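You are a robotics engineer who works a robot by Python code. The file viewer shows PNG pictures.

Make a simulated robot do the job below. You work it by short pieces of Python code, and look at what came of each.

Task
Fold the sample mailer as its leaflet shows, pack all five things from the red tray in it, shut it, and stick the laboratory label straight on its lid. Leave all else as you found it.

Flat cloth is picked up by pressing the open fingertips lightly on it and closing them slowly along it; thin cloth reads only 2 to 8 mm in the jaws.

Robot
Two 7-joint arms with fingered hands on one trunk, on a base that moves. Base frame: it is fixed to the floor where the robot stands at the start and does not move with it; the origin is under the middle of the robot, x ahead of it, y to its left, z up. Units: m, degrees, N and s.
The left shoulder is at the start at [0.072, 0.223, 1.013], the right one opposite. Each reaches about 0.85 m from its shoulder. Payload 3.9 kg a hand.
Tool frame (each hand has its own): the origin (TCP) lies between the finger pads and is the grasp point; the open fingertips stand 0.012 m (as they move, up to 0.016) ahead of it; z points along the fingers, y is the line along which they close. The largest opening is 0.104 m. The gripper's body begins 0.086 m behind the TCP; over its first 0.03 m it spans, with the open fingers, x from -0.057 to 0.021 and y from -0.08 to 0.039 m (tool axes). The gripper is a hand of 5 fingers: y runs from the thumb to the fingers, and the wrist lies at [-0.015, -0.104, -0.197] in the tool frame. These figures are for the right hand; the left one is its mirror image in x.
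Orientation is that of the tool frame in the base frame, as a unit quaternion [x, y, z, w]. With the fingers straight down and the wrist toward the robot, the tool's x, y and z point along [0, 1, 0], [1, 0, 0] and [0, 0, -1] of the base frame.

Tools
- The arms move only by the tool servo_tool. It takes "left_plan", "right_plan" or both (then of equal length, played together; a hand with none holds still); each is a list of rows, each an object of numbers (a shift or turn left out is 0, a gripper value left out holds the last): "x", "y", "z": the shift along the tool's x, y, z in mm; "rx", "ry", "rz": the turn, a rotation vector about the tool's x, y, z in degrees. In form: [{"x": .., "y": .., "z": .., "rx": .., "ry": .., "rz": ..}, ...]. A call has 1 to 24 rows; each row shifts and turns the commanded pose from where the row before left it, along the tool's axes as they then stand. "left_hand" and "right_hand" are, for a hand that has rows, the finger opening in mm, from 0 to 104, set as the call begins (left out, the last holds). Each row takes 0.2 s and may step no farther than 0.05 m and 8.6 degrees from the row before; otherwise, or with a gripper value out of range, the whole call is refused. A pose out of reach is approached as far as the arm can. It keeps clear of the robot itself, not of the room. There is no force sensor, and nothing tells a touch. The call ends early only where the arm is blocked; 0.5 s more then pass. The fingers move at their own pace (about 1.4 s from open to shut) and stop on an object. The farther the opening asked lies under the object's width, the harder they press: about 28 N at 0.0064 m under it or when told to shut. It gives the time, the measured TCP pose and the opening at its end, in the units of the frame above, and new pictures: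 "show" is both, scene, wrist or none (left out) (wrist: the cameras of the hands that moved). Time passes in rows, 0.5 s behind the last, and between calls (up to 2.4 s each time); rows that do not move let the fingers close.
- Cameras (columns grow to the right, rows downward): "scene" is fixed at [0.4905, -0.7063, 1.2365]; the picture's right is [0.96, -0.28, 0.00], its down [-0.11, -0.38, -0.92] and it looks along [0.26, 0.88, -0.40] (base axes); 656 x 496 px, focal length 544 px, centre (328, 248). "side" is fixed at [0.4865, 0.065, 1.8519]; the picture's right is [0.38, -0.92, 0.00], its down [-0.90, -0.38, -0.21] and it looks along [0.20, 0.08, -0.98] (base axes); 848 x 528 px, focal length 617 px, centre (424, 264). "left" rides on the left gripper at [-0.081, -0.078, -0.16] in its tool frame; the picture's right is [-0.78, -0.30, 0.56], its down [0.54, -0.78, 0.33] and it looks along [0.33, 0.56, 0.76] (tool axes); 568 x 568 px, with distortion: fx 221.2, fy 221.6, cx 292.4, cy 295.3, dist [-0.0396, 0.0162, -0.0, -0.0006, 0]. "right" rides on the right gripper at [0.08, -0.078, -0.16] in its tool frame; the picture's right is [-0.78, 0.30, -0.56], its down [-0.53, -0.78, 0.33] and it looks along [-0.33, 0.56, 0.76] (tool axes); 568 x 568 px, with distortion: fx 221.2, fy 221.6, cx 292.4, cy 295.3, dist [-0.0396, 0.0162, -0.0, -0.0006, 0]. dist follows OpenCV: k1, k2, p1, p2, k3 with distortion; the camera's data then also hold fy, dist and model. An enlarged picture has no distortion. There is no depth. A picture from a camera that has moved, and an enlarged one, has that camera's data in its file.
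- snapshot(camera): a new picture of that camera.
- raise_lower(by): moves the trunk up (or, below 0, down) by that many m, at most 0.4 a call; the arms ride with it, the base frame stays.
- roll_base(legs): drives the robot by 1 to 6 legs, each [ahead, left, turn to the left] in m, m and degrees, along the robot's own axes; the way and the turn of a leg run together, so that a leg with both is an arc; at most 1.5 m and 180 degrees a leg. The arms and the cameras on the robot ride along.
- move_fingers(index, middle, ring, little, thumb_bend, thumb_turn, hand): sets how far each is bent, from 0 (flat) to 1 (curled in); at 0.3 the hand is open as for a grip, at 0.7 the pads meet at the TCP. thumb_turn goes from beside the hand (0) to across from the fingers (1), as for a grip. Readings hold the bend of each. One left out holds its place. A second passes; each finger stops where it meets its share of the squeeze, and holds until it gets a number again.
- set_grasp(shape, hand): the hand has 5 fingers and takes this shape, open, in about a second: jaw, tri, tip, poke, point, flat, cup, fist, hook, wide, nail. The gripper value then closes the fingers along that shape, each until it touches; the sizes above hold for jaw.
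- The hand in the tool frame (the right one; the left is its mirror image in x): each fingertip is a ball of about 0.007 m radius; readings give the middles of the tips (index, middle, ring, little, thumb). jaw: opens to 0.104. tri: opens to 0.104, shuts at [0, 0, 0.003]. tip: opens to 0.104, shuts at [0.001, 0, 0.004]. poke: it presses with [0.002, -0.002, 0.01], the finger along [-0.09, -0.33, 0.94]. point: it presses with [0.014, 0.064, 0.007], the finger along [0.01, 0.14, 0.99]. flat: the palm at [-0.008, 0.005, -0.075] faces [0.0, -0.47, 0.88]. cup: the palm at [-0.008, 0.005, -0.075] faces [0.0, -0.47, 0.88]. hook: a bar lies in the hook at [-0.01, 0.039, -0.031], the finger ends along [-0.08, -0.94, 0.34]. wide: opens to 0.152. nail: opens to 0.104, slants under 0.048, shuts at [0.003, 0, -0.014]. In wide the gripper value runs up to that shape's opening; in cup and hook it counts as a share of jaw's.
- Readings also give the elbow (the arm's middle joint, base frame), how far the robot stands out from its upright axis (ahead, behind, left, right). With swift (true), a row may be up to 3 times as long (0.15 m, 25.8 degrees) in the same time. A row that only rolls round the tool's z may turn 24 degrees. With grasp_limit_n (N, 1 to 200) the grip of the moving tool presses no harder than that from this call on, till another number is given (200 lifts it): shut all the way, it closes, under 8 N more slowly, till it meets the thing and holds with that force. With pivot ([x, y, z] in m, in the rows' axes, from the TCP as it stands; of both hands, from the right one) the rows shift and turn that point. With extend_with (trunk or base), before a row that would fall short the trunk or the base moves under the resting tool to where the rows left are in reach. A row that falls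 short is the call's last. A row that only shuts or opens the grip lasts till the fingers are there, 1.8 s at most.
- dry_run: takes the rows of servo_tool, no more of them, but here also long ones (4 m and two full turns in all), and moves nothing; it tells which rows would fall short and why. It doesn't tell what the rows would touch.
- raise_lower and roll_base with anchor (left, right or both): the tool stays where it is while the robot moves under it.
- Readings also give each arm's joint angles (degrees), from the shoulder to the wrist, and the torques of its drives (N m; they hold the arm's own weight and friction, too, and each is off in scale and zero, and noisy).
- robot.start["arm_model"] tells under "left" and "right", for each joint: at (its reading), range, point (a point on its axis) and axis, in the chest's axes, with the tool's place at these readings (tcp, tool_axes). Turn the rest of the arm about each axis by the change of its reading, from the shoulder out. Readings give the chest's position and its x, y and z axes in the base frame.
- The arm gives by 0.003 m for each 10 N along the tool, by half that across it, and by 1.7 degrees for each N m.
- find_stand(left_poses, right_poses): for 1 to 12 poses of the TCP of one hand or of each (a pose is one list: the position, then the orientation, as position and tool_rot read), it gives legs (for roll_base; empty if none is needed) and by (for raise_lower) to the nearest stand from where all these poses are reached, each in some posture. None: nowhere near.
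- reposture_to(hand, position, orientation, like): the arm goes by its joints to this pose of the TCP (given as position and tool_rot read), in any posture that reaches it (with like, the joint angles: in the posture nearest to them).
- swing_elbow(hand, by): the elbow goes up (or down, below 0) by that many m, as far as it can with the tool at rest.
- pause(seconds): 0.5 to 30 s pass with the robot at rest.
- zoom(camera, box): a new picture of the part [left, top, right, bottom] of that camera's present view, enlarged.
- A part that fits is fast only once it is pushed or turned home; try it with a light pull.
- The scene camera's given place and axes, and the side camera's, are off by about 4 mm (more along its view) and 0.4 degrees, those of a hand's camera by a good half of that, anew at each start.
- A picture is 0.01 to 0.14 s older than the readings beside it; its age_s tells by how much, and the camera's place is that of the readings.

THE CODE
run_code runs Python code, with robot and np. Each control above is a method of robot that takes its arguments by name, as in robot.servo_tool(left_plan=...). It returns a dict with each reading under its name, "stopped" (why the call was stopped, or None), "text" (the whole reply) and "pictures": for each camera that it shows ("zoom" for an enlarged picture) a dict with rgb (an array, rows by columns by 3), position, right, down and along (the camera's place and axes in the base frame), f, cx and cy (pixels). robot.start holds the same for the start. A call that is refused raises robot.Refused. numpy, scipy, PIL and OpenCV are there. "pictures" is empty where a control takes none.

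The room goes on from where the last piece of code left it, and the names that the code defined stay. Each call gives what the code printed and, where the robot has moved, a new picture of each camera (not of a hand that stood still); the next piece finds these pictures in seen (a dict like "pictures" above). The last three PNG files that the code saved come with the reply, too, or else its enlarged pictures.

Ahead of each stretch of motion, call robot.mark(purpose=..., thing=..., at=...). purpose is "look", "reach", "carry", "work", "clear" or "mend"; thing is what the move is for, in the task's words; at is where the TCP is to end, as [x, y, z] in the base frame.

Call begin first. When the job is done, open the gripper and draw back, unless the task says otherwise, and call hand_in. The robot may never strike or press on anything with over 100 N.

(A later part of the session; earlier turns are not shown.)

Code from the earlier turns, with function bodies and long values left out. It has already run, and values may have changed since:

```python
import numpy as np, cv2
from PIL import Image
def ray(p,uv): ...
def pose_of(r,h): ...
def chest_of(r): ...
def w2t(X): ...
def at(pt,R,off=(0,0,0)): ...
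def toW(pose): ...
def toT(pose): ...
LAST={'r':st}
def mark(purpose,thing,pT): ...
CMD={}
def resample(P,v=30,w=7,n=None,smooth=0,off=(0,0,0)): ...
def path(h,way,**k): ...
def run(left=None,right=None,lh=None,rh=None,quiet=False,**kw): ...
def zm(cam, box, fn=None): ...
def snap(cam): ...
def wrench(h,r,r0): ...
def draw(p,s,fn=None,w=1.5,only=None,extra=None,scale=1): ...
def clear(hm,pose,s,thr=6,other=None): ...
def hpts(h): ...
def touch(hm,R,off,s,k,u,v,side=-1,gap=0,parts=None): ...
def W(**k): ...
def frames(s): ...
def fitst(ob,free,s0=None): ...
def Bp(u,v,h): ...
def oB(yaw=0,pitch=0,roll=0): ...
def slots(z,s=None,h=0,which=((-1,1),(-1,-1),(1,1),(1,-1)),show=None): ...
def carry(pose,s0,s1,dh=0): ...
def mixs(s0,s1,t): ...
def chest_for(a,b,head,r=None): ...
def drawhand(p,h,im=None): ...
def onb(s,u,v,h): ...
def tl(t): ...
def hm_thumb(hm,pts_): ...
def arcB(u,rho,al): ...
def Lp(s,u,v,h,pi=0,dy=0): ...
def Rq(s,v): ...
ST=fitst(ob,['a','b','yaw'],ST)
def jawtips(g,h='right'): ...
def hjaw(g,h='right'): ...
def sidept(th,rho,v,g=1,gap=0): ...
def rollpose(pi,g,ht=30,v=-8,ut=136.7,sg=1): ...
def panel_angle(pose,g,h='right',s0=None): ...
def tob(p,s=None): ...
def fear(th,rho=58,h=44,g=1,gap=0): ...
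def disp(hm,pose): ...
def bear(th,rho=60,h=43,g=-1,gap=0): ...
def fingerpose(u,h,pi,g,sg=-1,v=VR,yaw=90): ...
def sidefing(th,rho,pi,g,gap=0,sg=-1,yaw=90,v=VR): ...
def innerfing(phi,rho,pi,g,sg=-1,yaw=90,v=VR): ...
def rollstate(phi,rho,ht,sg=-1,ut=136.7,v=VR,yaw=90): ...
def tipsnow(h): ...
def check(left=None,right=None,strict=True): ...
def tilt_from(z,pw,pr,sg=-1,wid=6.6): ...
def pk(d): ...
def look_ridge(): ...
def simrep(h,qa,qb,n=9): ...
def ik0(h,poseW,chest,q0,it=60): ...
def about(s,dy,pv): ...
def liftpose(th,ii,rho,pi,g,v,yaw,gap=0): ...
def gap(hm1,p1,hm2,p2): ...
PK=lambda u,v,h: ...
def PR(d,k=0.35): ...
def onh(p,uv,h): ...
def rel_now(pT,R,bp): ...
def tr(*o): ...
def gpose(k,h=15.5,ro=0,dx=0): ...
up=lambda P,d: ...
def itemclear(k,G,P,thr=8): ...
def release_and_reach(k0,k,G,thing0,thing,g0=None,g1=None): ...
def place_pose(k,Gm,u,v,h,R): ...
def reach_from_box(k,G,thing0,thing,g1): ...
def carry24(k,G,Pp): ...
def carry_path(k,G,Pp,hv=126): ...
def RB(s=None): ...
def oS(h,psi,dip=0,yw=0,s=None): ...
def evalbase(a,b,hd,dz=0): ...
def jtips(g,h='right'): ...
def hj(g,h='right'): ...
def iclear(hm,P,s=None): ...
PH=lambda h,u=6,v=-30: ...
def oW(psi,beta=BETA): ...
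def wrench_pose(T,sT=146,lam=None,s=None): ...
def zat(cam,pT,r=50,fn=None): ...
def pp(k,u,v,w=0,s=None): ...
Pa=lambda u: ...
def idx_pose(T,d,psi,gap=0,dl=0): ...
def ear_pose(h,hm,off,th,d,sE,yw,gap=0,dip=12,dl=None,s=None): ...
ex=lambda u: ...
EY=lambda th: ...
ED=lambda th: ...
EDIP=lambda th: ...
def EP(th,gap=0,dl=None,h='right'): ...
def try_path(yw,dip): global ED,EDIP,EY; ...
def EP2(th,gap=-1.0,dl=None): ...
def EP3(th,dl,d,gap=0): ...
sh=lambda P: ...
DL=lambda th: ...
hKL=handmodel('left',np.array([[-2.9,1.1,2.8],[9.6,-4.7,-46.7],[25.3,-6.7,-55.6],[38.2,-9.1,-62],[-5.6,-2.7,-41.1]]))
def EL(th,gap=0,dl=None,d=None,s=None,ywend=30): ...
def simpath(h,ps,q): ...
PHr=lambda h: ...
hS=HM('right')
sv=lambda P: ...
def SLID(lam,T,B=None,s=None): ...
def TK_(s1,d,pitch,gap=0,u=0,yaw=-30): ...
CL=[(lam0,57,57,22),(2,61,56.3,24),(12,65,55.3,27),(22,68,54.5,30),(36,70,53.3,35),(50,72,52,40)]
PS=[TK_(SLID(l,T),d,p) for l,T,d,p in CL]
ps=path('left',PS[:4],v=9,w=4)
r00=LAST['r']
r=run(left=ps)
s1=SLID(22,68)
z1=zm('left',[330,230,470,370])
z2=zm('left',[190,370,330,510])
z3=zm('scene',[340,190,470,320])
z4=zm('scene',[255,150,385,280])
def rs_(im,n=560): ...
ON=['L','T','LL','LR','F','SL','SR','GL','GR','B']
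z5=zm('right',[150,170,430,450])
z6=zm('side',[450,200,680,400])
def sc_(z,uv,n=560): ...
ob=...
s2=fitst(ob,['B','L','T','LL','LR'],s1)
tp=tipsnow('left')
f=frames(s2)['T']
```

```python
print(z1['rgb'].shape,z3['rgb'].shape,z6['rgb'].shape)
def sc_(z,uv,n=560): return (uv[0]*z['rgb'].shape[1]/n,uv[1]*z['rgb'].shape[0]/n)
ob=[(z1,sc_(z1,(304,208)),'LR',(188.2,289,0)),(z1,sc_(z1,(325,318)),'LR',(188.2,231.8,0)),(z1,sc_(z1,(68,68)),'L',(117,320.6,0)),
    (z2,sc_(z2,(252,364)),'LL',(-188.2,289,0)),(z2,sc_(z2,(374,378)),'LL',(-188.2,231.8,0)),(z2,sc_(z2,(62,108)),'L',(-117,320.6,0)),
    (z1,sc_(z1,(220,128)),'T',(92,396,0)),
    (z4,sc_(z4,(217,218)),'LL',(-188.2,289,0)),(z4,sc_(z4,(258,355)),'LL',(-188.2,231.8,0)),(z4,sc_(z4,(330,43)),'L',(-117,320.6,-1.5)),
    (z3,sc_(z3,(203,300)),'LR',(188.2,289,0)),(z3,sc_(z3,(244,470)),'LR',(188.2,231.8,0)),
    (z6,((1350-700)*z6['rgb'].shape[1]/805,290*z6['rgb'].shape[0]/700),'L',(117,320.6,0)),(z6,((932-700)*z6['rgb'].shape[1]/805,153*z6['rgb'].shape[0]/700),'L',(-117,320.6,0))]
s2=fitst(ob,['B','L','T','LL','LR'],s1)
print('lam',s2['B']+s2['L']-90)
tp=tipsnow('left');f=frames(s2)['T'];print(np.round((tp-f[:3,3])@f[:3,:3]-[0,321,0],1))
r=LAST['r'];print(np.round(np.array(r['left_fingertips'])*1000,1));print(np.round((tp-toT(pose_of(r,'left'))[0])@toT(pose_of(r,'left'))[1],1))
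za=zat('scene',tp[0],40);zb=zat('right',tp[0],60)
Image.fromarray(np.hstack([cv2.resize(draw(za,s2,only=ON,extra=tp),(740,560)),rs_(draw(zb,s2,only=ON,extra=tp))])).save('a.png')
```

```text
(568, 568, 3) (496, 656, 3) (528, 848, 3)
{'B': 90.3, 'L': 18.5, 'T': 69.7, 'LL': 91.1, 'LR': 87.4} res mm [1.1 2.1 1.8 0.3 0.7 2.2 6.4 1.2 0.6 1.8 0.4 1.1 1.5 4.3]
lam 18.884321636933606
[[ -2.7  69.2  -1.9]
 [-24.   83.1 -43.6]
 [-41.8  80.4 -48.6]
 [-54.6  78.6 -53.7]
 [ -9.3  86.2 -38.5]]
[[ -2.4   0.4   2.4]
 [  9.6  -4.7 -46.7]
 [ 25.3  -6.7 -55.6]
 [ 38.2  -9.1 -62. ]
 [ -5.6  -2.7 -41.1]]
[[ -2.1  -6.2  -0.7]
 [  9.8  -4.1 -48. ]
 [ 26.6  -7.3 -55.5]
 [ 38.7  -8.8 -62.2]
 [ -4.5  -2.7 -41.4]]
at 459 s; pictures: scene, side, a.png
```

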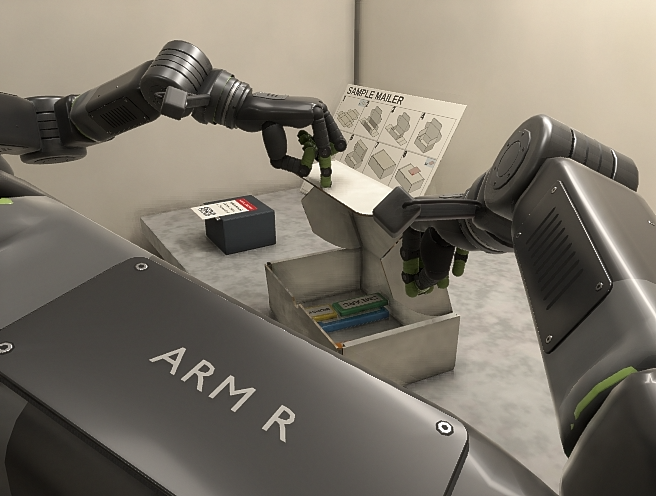

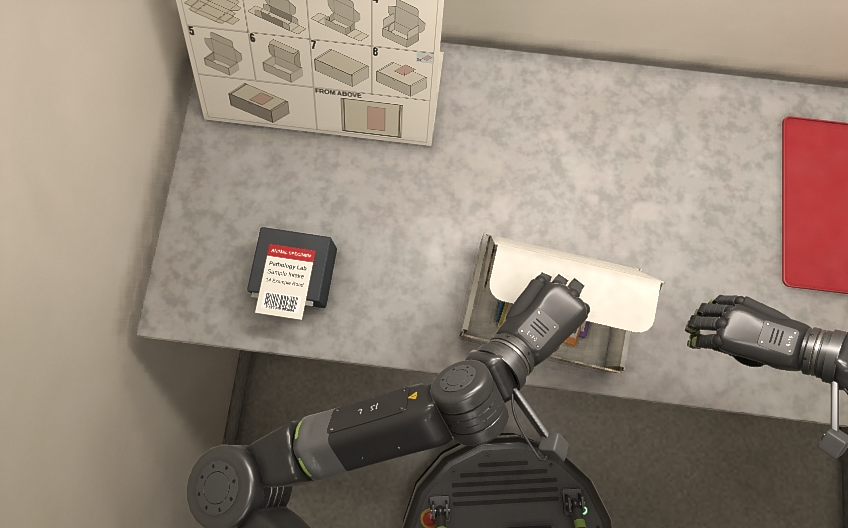

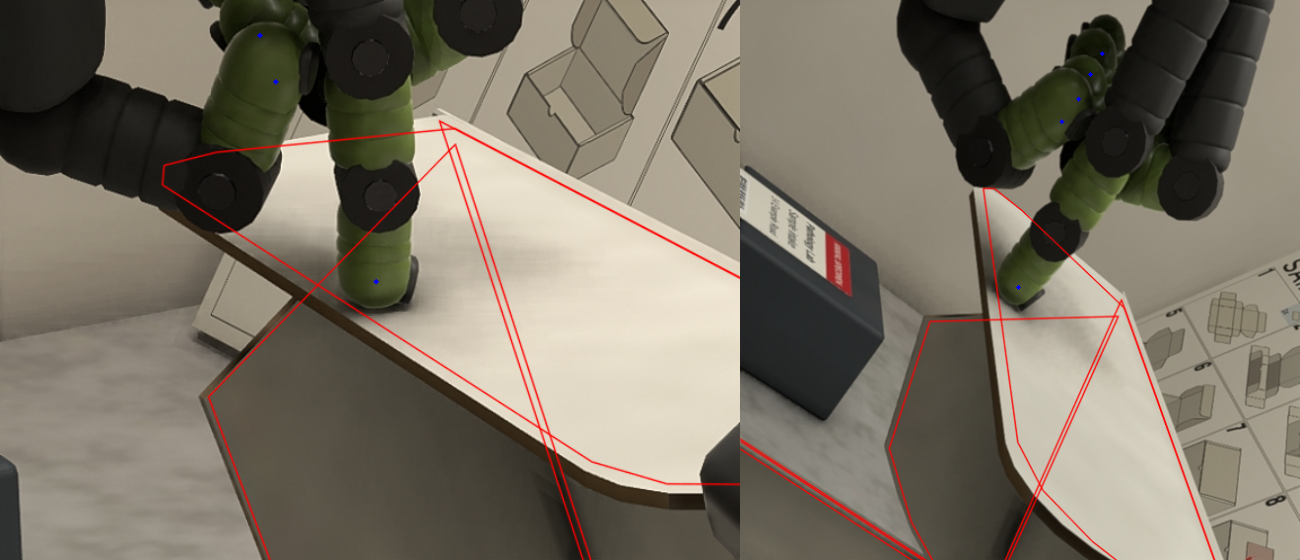

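```python
print(LAST['r']['text'][:2500])
print(robot.dry_run(left_plan=[{'z':0.0}])['text'])
print([k for k in LAST['r'].keys()])
```

```text
clock: 447.6
left_position: [0.6741, -0.0681, 1.0395]
left_tool_rot: [0.797, 0.546, 0.146, 0.213]
left_opening: 0.0001
left_shape: poke
left_bend: [0.72, 0.93, 0.95, 0.96, 1.0, 1.0]
left_fingertips: [[-0.0024, 0.0004, 0.0024], [0.0096, -0.0047, -0.0467], [0.0253, -0.0067, -0.0556], [0.0382, -0.0091, -0.062], [-0.0056, -0.0027, -0.0411]]
left_joint angles: [69.4, 38.8, -63.9, 121.4, 43.4, -50.8, 37.9]
left_joint torques: [14.2, 1.09, 6.51, 1.23, -0.22, 0.55, 0.02]
left_elbow: [0.3084, 0.2276, 1.0677]
right_position: [0.7122, -0.2614, 0.9787]
right_tool_rot: [0.011, 0.988, 0.155, 0.001]
right_opening: 0.0
right_shape: jaw
right_bend: [0.71, 0.71, 0.71, 0.71, 0.73, 1.0]
right_fingertips: [[0.0072, 0.001, 0.0029], [-0.01, 0.0031, 0.0029], [-0.0279, 0.0032, 0.0005], [-0.043, 0.0058, -0.0121], [-0.0016, 0.0032, 0.0003]]
right_joint angles: [50.8, 70.6, -46.7, 116.1, 105.5, -48.9, -31.6]
right_joint torques: [12.14, 6.63, 5.04, 1.23, 0.53, 0.88, -0.06]
right_elbow: [0.577, -0.6867, 1.093]
left joints allow a turn about the tool's z of: [200.0, -130.0]
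trunk travel left (down, up): [-0.28, 0.111]
robot x, y, heading: [0.239, -0.2622, 25.4]
stands out: [0.516, 0.378, 0.488, 0.604]
chest position: [0.2265, -0.2692, 1.1664]
chest axes: [[0.9021, 0.4292, -0.0458], [-0.4296, 0.903, 0.0008], [0.0417, 0.0189, 0.999]]
every row is in reach
left fingertips at the last pose, as now bent (base frame): [[0.668, -0.068, 1.037], [0.652, -0.049, 1.079], [0.652, -0.031, 1.084], [0.652, -0.018, 1.089], [0.651, -0.064, 1.074]]
['stopped', 'text', 'clock', 'left_position', 'left_tool_rot', 'left_opening', 'left_shape', 'left_bend', 'left_fingertips', 'left_joint angles', 'left_joint torques', 'left_elbow', 'right_position', 'right_tool_rot', 'right_opening', 'right_shape', 'right_bend', 'right_fingertips', 'right_joint angles', 'right_joint torques', 'right_elbow', "left joints allow a turn about the tool's z of", 'trunk travel left (down, up)', 'robot x, y, heading', 'stands out', 'chest position', 'chest axes', 'pictures']
at 462 s; pictures: scene, side
```

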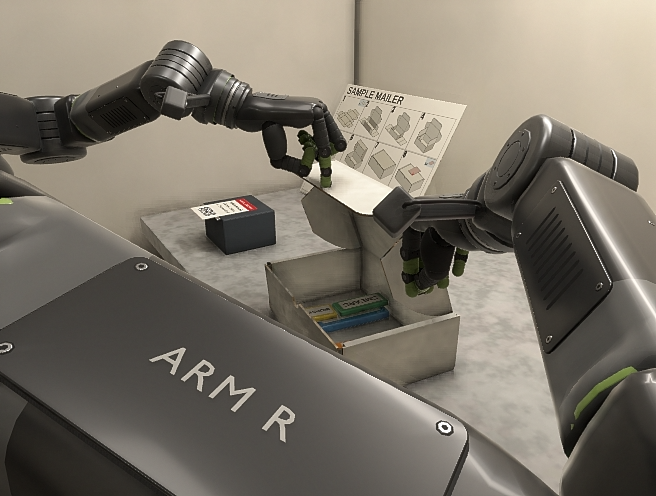

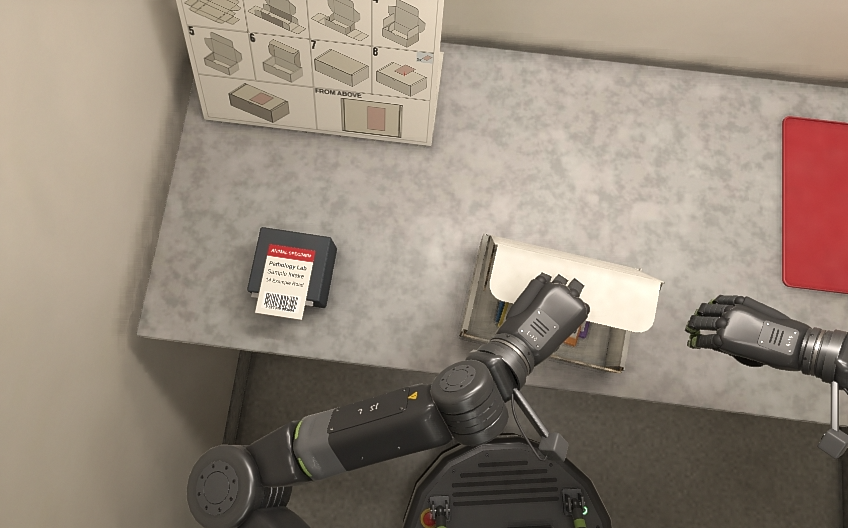

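```python
TK2=np.array([-2.1,-6.2,-0.7])
def TK2_(s1,d,pitch,gap=0,u=-2.7,yaw=-30):
    f=frames(s1)['T'];return at((f@np.array([u,321+d,-8-gap,1]))[:3],oB(yaw,pitch),TK2)
now=TK2_(SLID(18.9,74.7,90.3),68.7,30);dlt=CMD['left'][0]-now[0];print(np.round(dlt,1))
CL2=[(28,77,67.8,33.5),(39,79,66.8,37.5),(50,80,65.7,42)]
PS=[]
for l,T,d,p in CL2:
    s_=SLID(l,T,90.3);P_=TK2_(s_,d,p);P_=(P_[0]+dlt,P_[1]);PS.append(P_);print(np.round(tob(P_[0]),1),clear(hKL,P_,s_,8),'tuck tip',np.round(pp('T',0,396,0,s_),1))
ps=path('left',PS,v=9,w=4);print(len(ps));check(left=ps)
ch=chest_of(LAST['r']);print(np.round(simpath('left',ps,LAST['r']['left_joint angles'])[0][-1]))
mark('work','mailer lid: fold it shut',PS[-1][0])
r=run(left=ps)
print(wrench('left',r,r00),r['left_fingertips'][0],r['left_bend'])
```

```text
[-1.7  2.6  0.7]
[ -3.8 -53.4 213.6] ['T:idxT -1'] tuck tip [  0.  -66.5 200.5]
[ -3.9 -74.1 182.7] ['T:idxT -3'] tuck tip [  0.  -85.7 167.9]
[ -4.  -88.8 149.9] ['T:idxT -4'] tuck tip [  0.  -98.7 133.5]
12
[ 39.  46. -60. 130.   9. -33.  46.]
t 466.6 stopped: None
left [-57.   43.8 149.9] [-36.9  41.9   0.2]  meas-cmd [-0.1 -3.9 -0. ] rot [ 0.1  0.2 -0.2] fk-meas [ 1.2 -1.2  1. ] open 0.0001 
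   q [38.3, 45.7, -59.0, 130.6, 9.1, -33.3, 45.5] tq [9.77, 3.28, 5.7, 3.78, -0.44, 0.6, 0.07] elbow [-447. -275.  173.]
[-11.3 -22.2  -2.7] [-0.0035, -0.008, -0.0004] [0.74, 0.93, 0.95, 0.96, 1.0, 1.0]
at 467 s; pictures: scene, left, side
```

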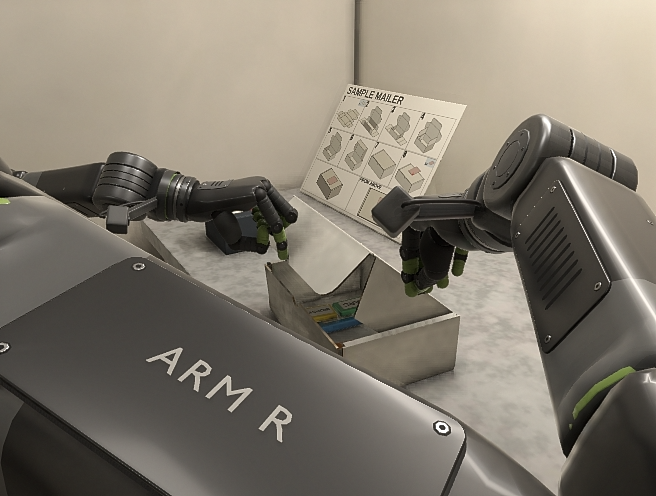

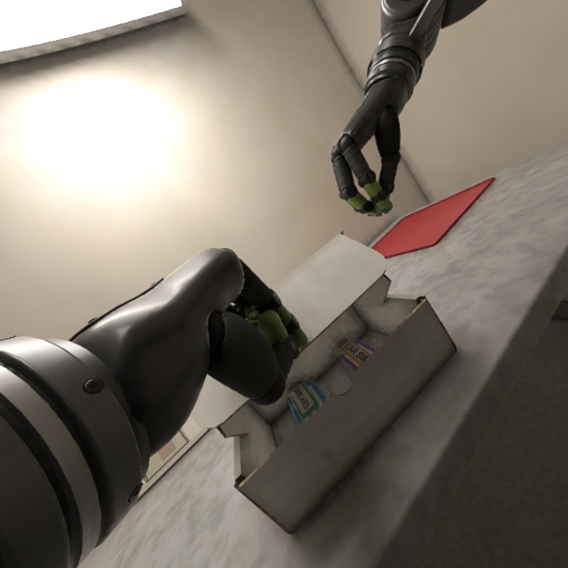

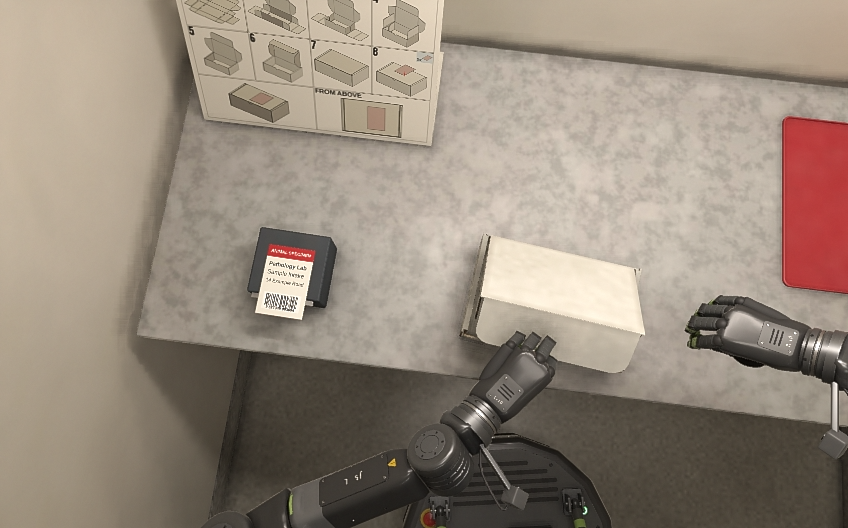

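```python
s3=SLID(50,80,90.3);tp=tipsnow('left')
za=zm('scene',[245,170,405,330]);zb=zm('right',[150,170,430,450]);zc=zm('side',[450,210,680,400]);zd=zm('left',[200,220,470,490])
def wv(z,s,h=600): 
    im=draw(z,s,only=ON,extra=tp[:1]);return cv2.resize(im,None,fx=h/im.shape[0],fy=h/im.shape[0],interpolation=cv2.INTER_CUBIC)
Image.fromarray(np.hstack([wv(za,s3),wv(zb,s3)])).save('a.png');Image.fromarray(np.hstack([wv(zc,s3),wv(zd,s3)])).save('b.png')
f=frames(s3)['T'];print(np.round((tp[0]-f[:3,3])@f[:3,:3]-[0,321,0],1))
```

```text
[-3.4 65.7 -7.9]
at 470 s; pictures: scene, side, a.png, b.png
```

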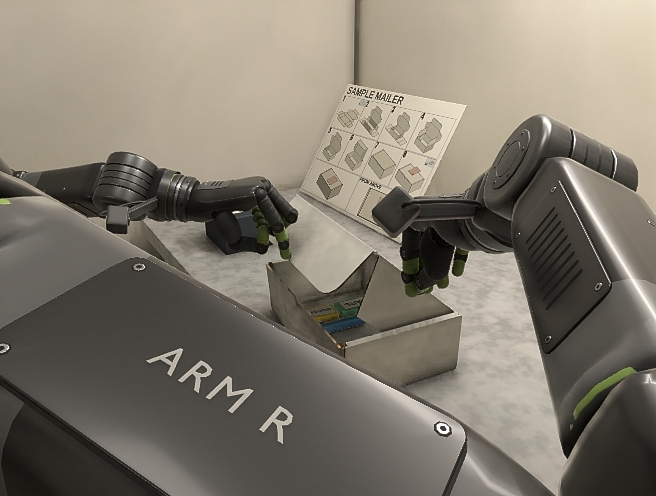

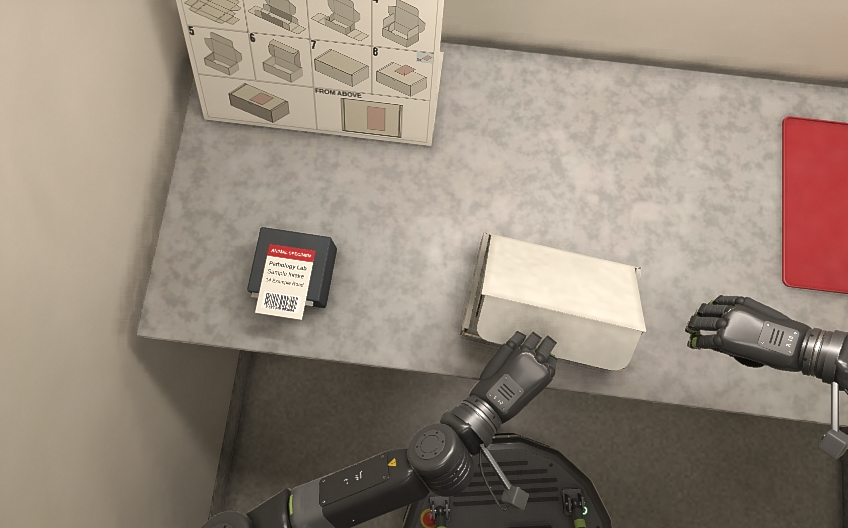

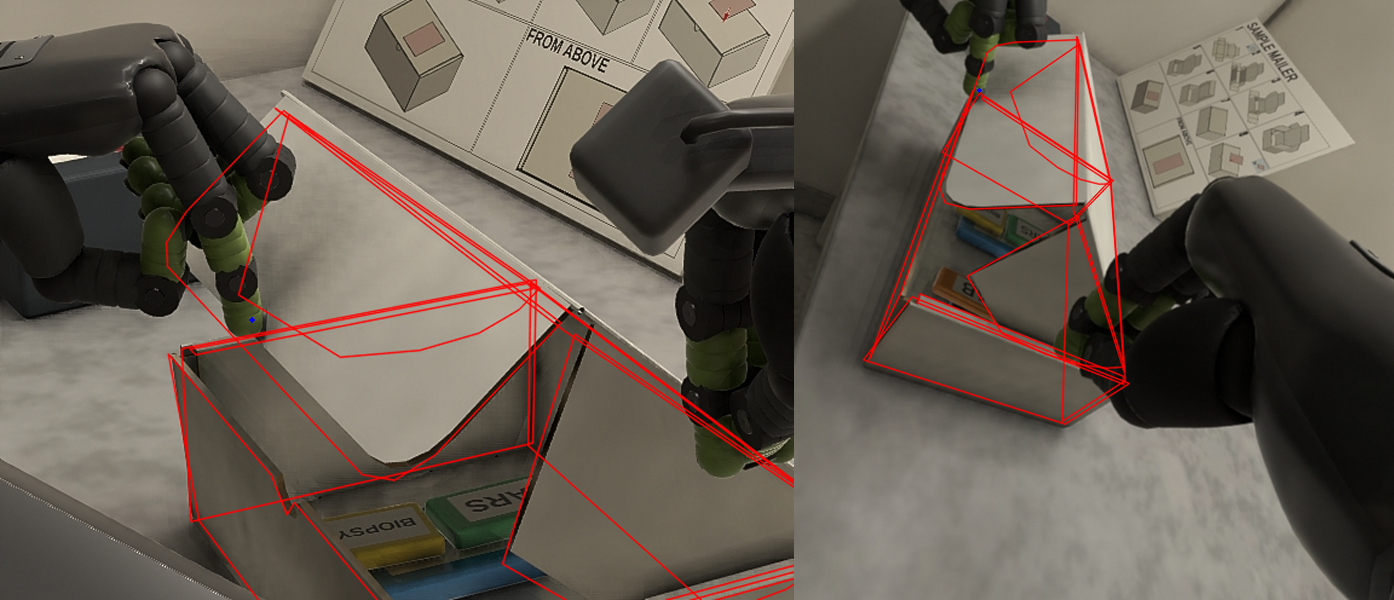

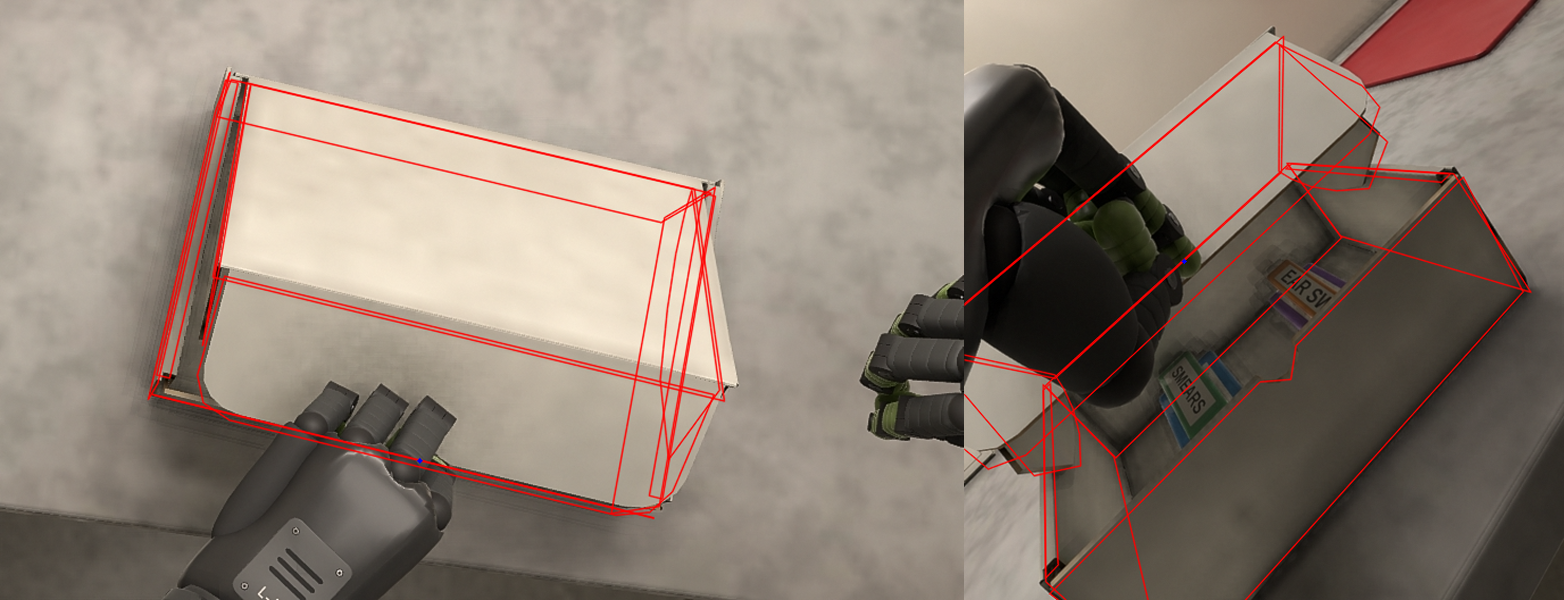

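```python
def S6(z,uv,h=600): k=z['rgb'].shape[0]/h;return (uv[0]*k,uv[1]*k)
ob=[(za,S6(za,(283,94)),'L',(-117,320.6,-1)),(za,S6(za,(583,308)),'L',(117,320.6,-1)),(za,S6(za,(507,555)),'LR',(188.2,289,0)),
(zb,S6(zb,(290,206)),'L',(117,320.6,-1)),(zb,S6(zb,(285,36)),'L',(-117,320.6,-1)),(zb,S6(zb,(175,276)),'LR',(188.2,289,0)),(zb,S6(zb,(72,360)),'SR',(128,-82.6,-1)),
(zb,S6(zb,(152,203)),'T',(106,390,0)),(za,S6(za,(400,465)),'T',(106,390,0)),
(zc,S6(zc,(219,269)),'L',(-117,320.6,-1)),(zc,S6(zc,(737,386)),'L',(117,320.6,-1)),(zc,S6(zc,(228,69)),'B',(-125.3,162,0)),(zc,S6(zc,(720,182)),'B',(125.3,162,0)),
(zd,S6(zd,(308,30)),'L',(117,320.6,-1)),(zd,S6(zd,(493,168)),'F',(125.3,-162,0)),(zd,S6(zd,(562,286)),'SR',(128,-82.6,-1)),(za,S6(za,(172,352)),'F',(-125.3,-162,0))]
s4=fitst(ob,['a','b','yaw','B','L','T','LR','F'],s3);lam=s4['B']+s4['L']-90;print(lam)
f=frames(s4)['T'];print(np.round((tp[0]-f[:3,3])@f[:3,:3]-[0,321,0],1))
ST.update(s4)
Image.fromarray(np.hstack([wv(za,s4),wv(zb,s4)])).save('a.png');Image.fromarray(np.hstack([wv(zc,s4),wv(zd,s4)])).save('b.png')
TIX=np.array([7.2,1,2.9])
for yw,pt,ro in[(80,18,0),(80,18,15),(80,18,-15),(85,22,15),(85,22,-15)]:
    P_=touch(hS,oB(yw,pt,ro),TIX,ST,'L',5,162+72)
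    print(yw,pt,ro,np.round(tob(P_[0]),1),'z',np.round(P_[1][:,2],2),clear(hS,P_,ST,10,(hKL,CMD['left'])),np.round(ik0('right',toW(P_),chest_of(LAST['r']),LAST['r']['right_joint angles'])))
```

```text
{'a': -42.2, 'b': 137.7, 'yaw': -6.2, 'B': 91.1, 'L': 48.0, 'T': 79.8, 'LR': 88.2, 'F': 84.9} res mm [1.3 2.4 0.9 2.6 3.4 2.3 4.  3.3 0.8 1.4 3.5 3.8 5.3 1.8 4.  1.4 0.7]
49.05104596922229
[-4.4 69.3 -6.8]
80 18 0 [  8.1  36.9 135. ] z [-0.3   0.09 -0.95] ['L:idxT -0'] [ 63.  35. -58.  91.  83. -50. -22.]
80 18 15 [  8.1  37.3 133. ] z [-0.37 -0.15 -0.92] ['L:idxT -0'] [ 63.  32. -56.  81.  98. -56. -25.]
80 18 -15 [  7.9  36.1 136.8] z [-0.23  0.32 -0.92] ['L:idxT -0'] [ 61.  36. -60. 100.  66. -47. -17.]
85 22 15 [  7.7  37.5 132.9] z [-0.41 -0.16 -0.9 ] ['L:idxT -0'] [ 62.  31. -55.  78. 104. -57. -34.]
85 22 -15 [  7.6  36.3 136.6] z [-0.32  0.31 -0.9 ] ['L:idxT -0'] [ 59.  37. -58.  97.  77. -44. -31.]
at 470 s; pictures: a.png, b.png
```

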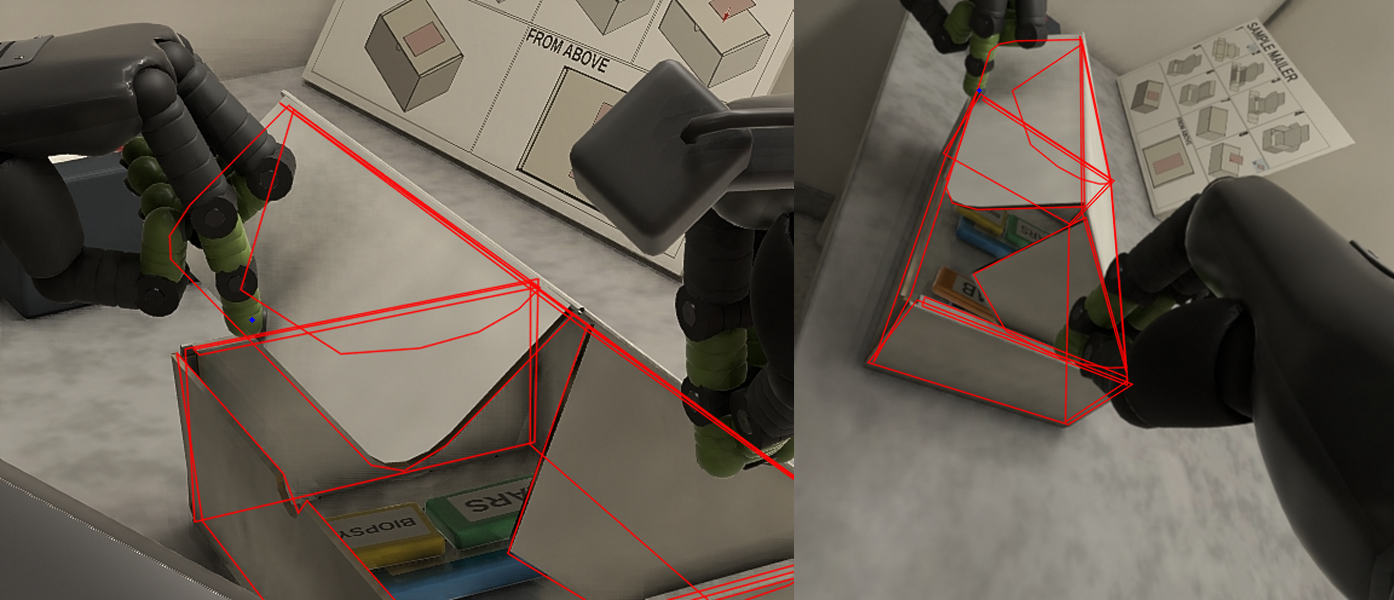

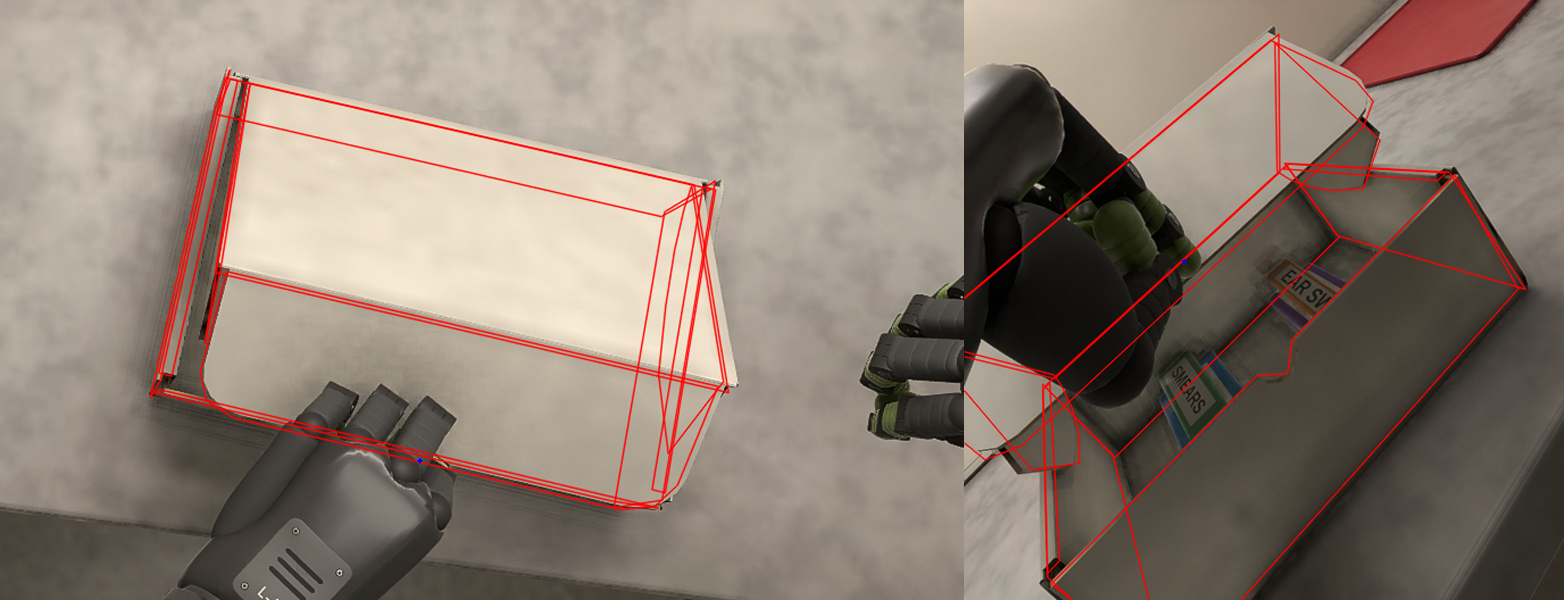

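```python
def RL_(lam,s=72,gap=0,u=5,ro=10,B=91):
    return touch(hS,oB(80,18,ro),TIX,SLID(lam,80,B),'L',u,162+s,gap=gap)
R1=RL_(49,gap=22);R2=RL_(49,gap=5);R3=RL_(51.5)
W1=(onb(ST,150,38,172),oB(80,18,4));W2=(onb(ST,55,45,165),oB(80,18,9))
ps=path('right',[W1,W2,R1,R2],v=22,w=5)+resample([R2,R3],v=3,w=3)
for P_ in ps: print(np.round(tob(P_[0])),clear(hS,P_,ST,14,(hKL,CMD['left'])))
check(right=ps)
mark('work','mailer lid: hold it down',R3[0])
r01=LAST['r']
r=run(right=ps);print(wrench('right',r,r01),r['left_fingertips'][0],r['right_fingertips'][0])
```

```text
[183. -12. 174.] []
[172.   5. 173.] []
[161.  22. 173.] []
[150.  38. 172.] []
[129.  40. 170.] []
[109.  41. 169.] []
[ 89.  42. 168.] []
[ 69.  44. 166.] []
[ 49.  46. 163.] []
[ 30.  49. 157.] []
[ 11.  51. 151.] []
[  8.  41. 138.] ['L:idxT 5']
[  8.  39. 136.] ['L:idxT 2']
[  8.  37. 134.] ['L:idxT -0']
[  8.  35. 132.] ['L:idxT -3']
t 475.9 stopped: None
right [-31.2 170.6 130.5] [73.8 18.2 10.2]  meas-cmd [-0.9 -1.1 -1. ] rot [-0.2  0.3  0. ] fk-meas [-0.1 -3.4  0.3] open 0.0 
   q [62.7, 33.7, -57.6, 86.0, 93.4, -53.0, -23.2] tq [17.04, 1.9, 4.32, 2.81, 0.66, 0.42, -0.08] elbow [359. -30. 230.]
[-7.7  0.2  4.4] [-0.003, -0.0083, -0.0001] [0.0072, 0.001, 0.0029]
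at 476 s; pictures: scene, right, side
```

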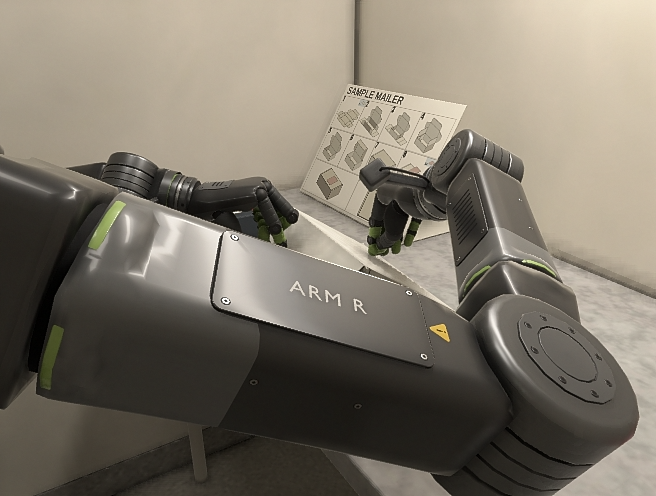

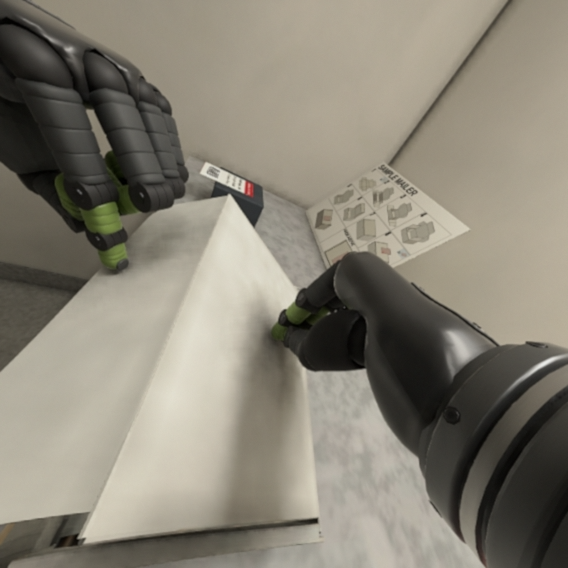

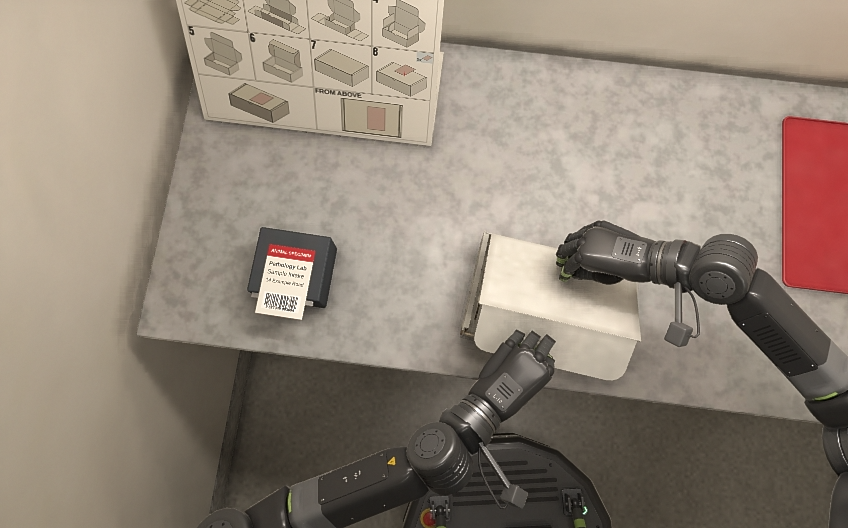

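```python
s3=SLID(54,73,91);tp=np.vstack([tipsnow('left')[:1],tipsnow('right')[:1]])
def wv(z,s,h=600): 
    im=draw(z,s,only=ON,extra=tp);return cv2.resize(im,None,fx=h/im.shape[0],fy=h/im.shape[0],interpolation=cv2.INTER_CUBIC)
zb=snap('right');zc=zm('side',[450,210,680,400]);zd=zm('left',[200,220,470,490])
Image.fromarray(np.hstack([wv(zb,s3,800),wv(zd,s3,800)])).save('a.png');Image.fromarray(wv(zc,s3,800)).save('b.png')
```

```text
at 479 s; pictures: scene, side, a.png, b.png
```

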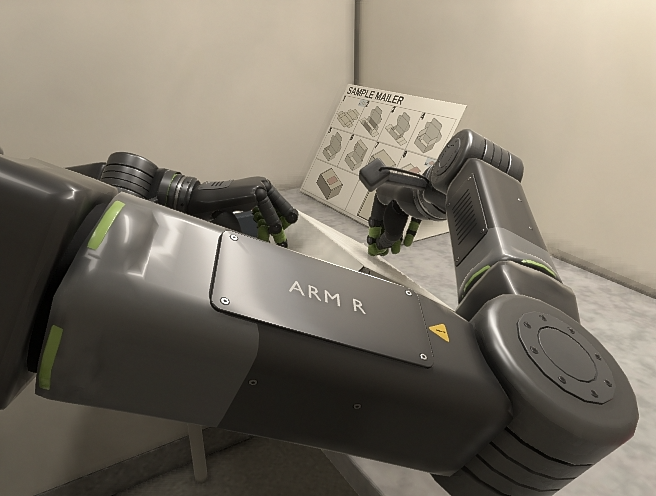

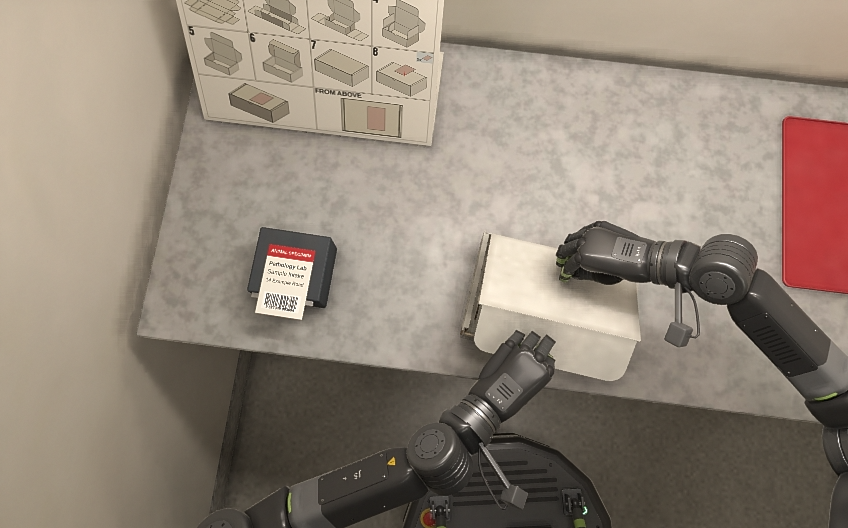

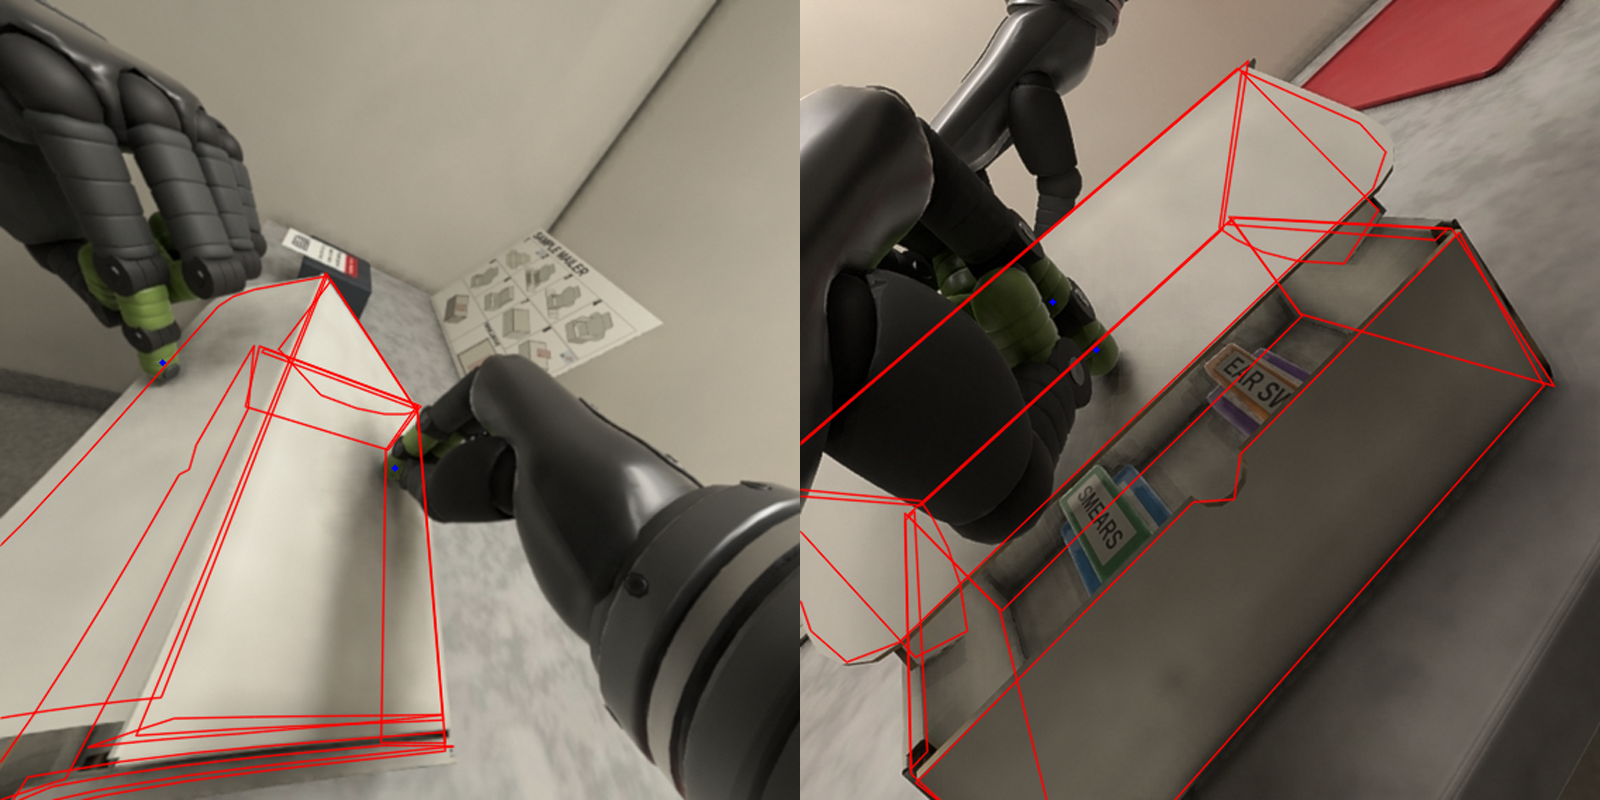

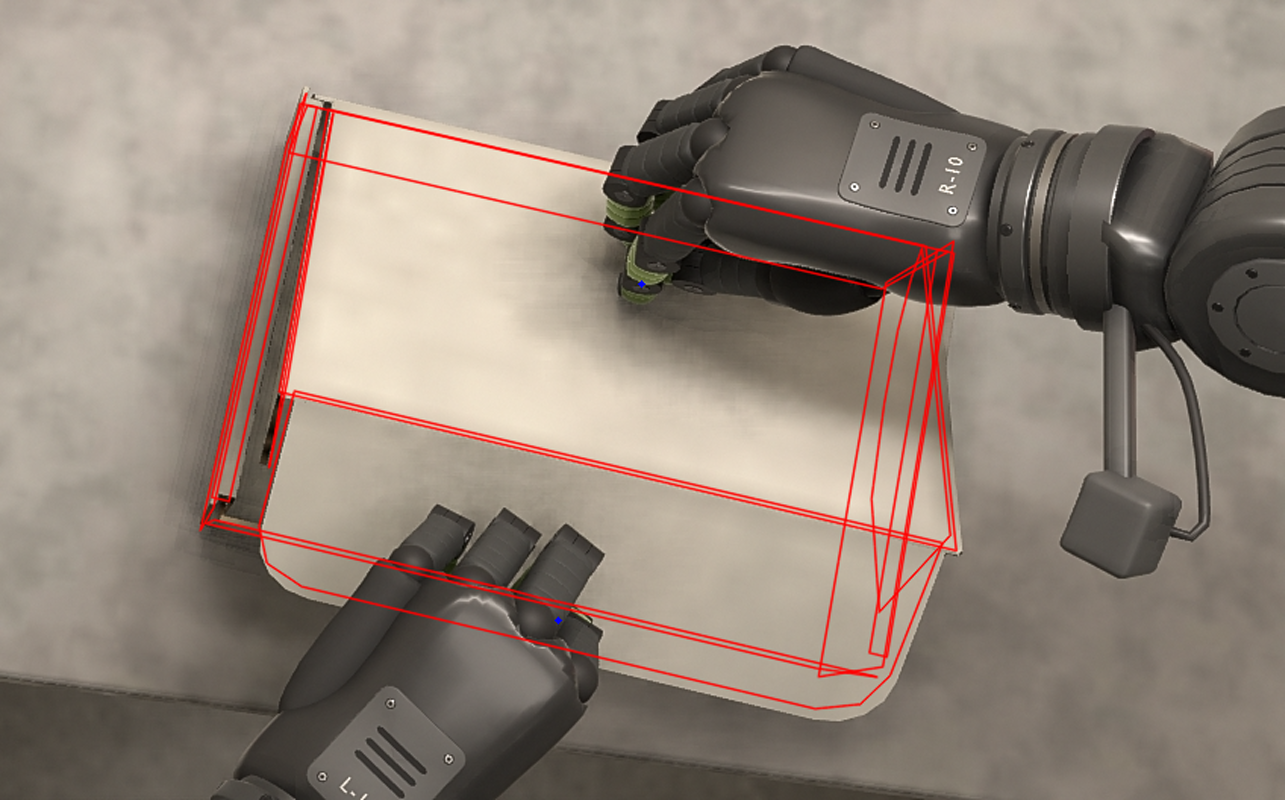

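```python
def bray(z,uv,h):
    k=z['rgb'].shape[0]/h;d=ray(z,(uv[0]*k,uv[1]*k));d=np.array(d).reshape(-1)[:3]
    o=tob(w2t(z['position']));return o,tob(w2t(z['position']+d))-o
def uline(obs,h=800):
    A=[];b=[]
    for z,uv in obs:
        o,d=bray(z,uv,h);n=np.array([-d[2],d[1]]);n/=np.linalg.norm(n);sc=np.linalg.norm(d[1:])/np.linalg.norm(d);A.append(n);b.append(n@o[1:])
    A=np.array(A);b=np.array(b);x=np.linalg.lstsq(A,b,rcond=None)[0];return np.round(x,1),np.round(A@x-b,1)
print('tuck edge',uline([(zc,(604,667)),(zc,(825,720)),(zc,(310,601)),(zd,(540,228)),(zd,(330,435)),(zd,(105,640)),(zb,(0,520)),(zb,(130,385))]))
print('crease',uline([(zb,(115,767)),(zb,(326,276)),(zc,(961,553)),(zc,(281,396)),(zd,(452,62))]))
print('hinge',uline([(zb,(450,735)),(zb,(420,410)),(zc,(330,100)),(zc,(600,160))]))
print('wall top',uline([(zd,(640,245)),(zd,(443,445)),(zd,(390,500)),(zd,(115,765)),(zc,(235,520))]))
print('model',np.round([pp('T',0,396,-1.5,s3),pp('L',0,321,-1.5,s3),pp('B',0,162,0,s3),pp('F',50,-162,0,s3)],1))
print(np.round([tob(x) for x in tp],1))
```

```text
tuck edge (array([-690.7, -803.5]), array([0., 0., 0., 0., 0., 0., 0., 0.]))
crease (array([-690.7, -803.5]), array([-0., -0., -0., -0., -0.]))
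hinge (array([-690.7, -803.5]), array([0., 0., 0., 0.]))
wall top (array([-690.7, -803.5]), array([0., 0., 0., 0., 0.]))
model [[   0.  -109.8  129. ]
 [   0.   -48.2  174.2]
 [  -0.    79.6   79.5]
 [  50.   -88.2   79.2]]
[[  -4.7 -100.8  145.5]
 [   4.9   26.3  129.5]]
at 479 s; pictures: none, as the robot has not moved
```

```python
def bray(z,uv,h):
    k=z['rgb'].shape[0]/h;o_,d=ray(z,(uv[0]*k,uv[1]*k))
    o=tob(w2t(o_));return o,tob(w2t(o_+d))-o
print('tuck edge',uline([(zc,(604,667)),(zc,(825,720)),(zc,(310,601)),(zd,(540,228)),(zd,(330,435)),(zd,(105,640)),(zb,(0,520)),(zb,(130,385))]))
print('crease',uline([(zb,(115,767)),(zb,(326,276)),(zc,(961,553)),(zc,(281,396)),(zd,(452,62))]))
print('hinge',uline([(zb,(450,735)),(zb,(420,410)),(zc,(330,100)),(zc,(600,160))]))
print('wall top',uline([(zd,(640,245)),(zd,(443,445)),(zd,(390,500)),(zd,(115,765)),(zc,(235,520))]))
```

```text
tuck edge (array([-112.2,  127.5]), array([-1.3, -1.1,  0.1,  0.4,  1.4, -0.6,  0.6,  1.3]))
crease (array([-50. , 170.3]), array([ 0.8, -1.1, -0.2,  0.6, -0.1]))
hinge (array([83.6, 76. ]), array([-0. ,  0. ,  0.3, -0.3]))
wall top (array([-85.1,  80.6]), array([ 0.3,  0.5,  0.8, -1.7, -0. ]))
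at 479 s; pictures: none, as the robot has not moved
```

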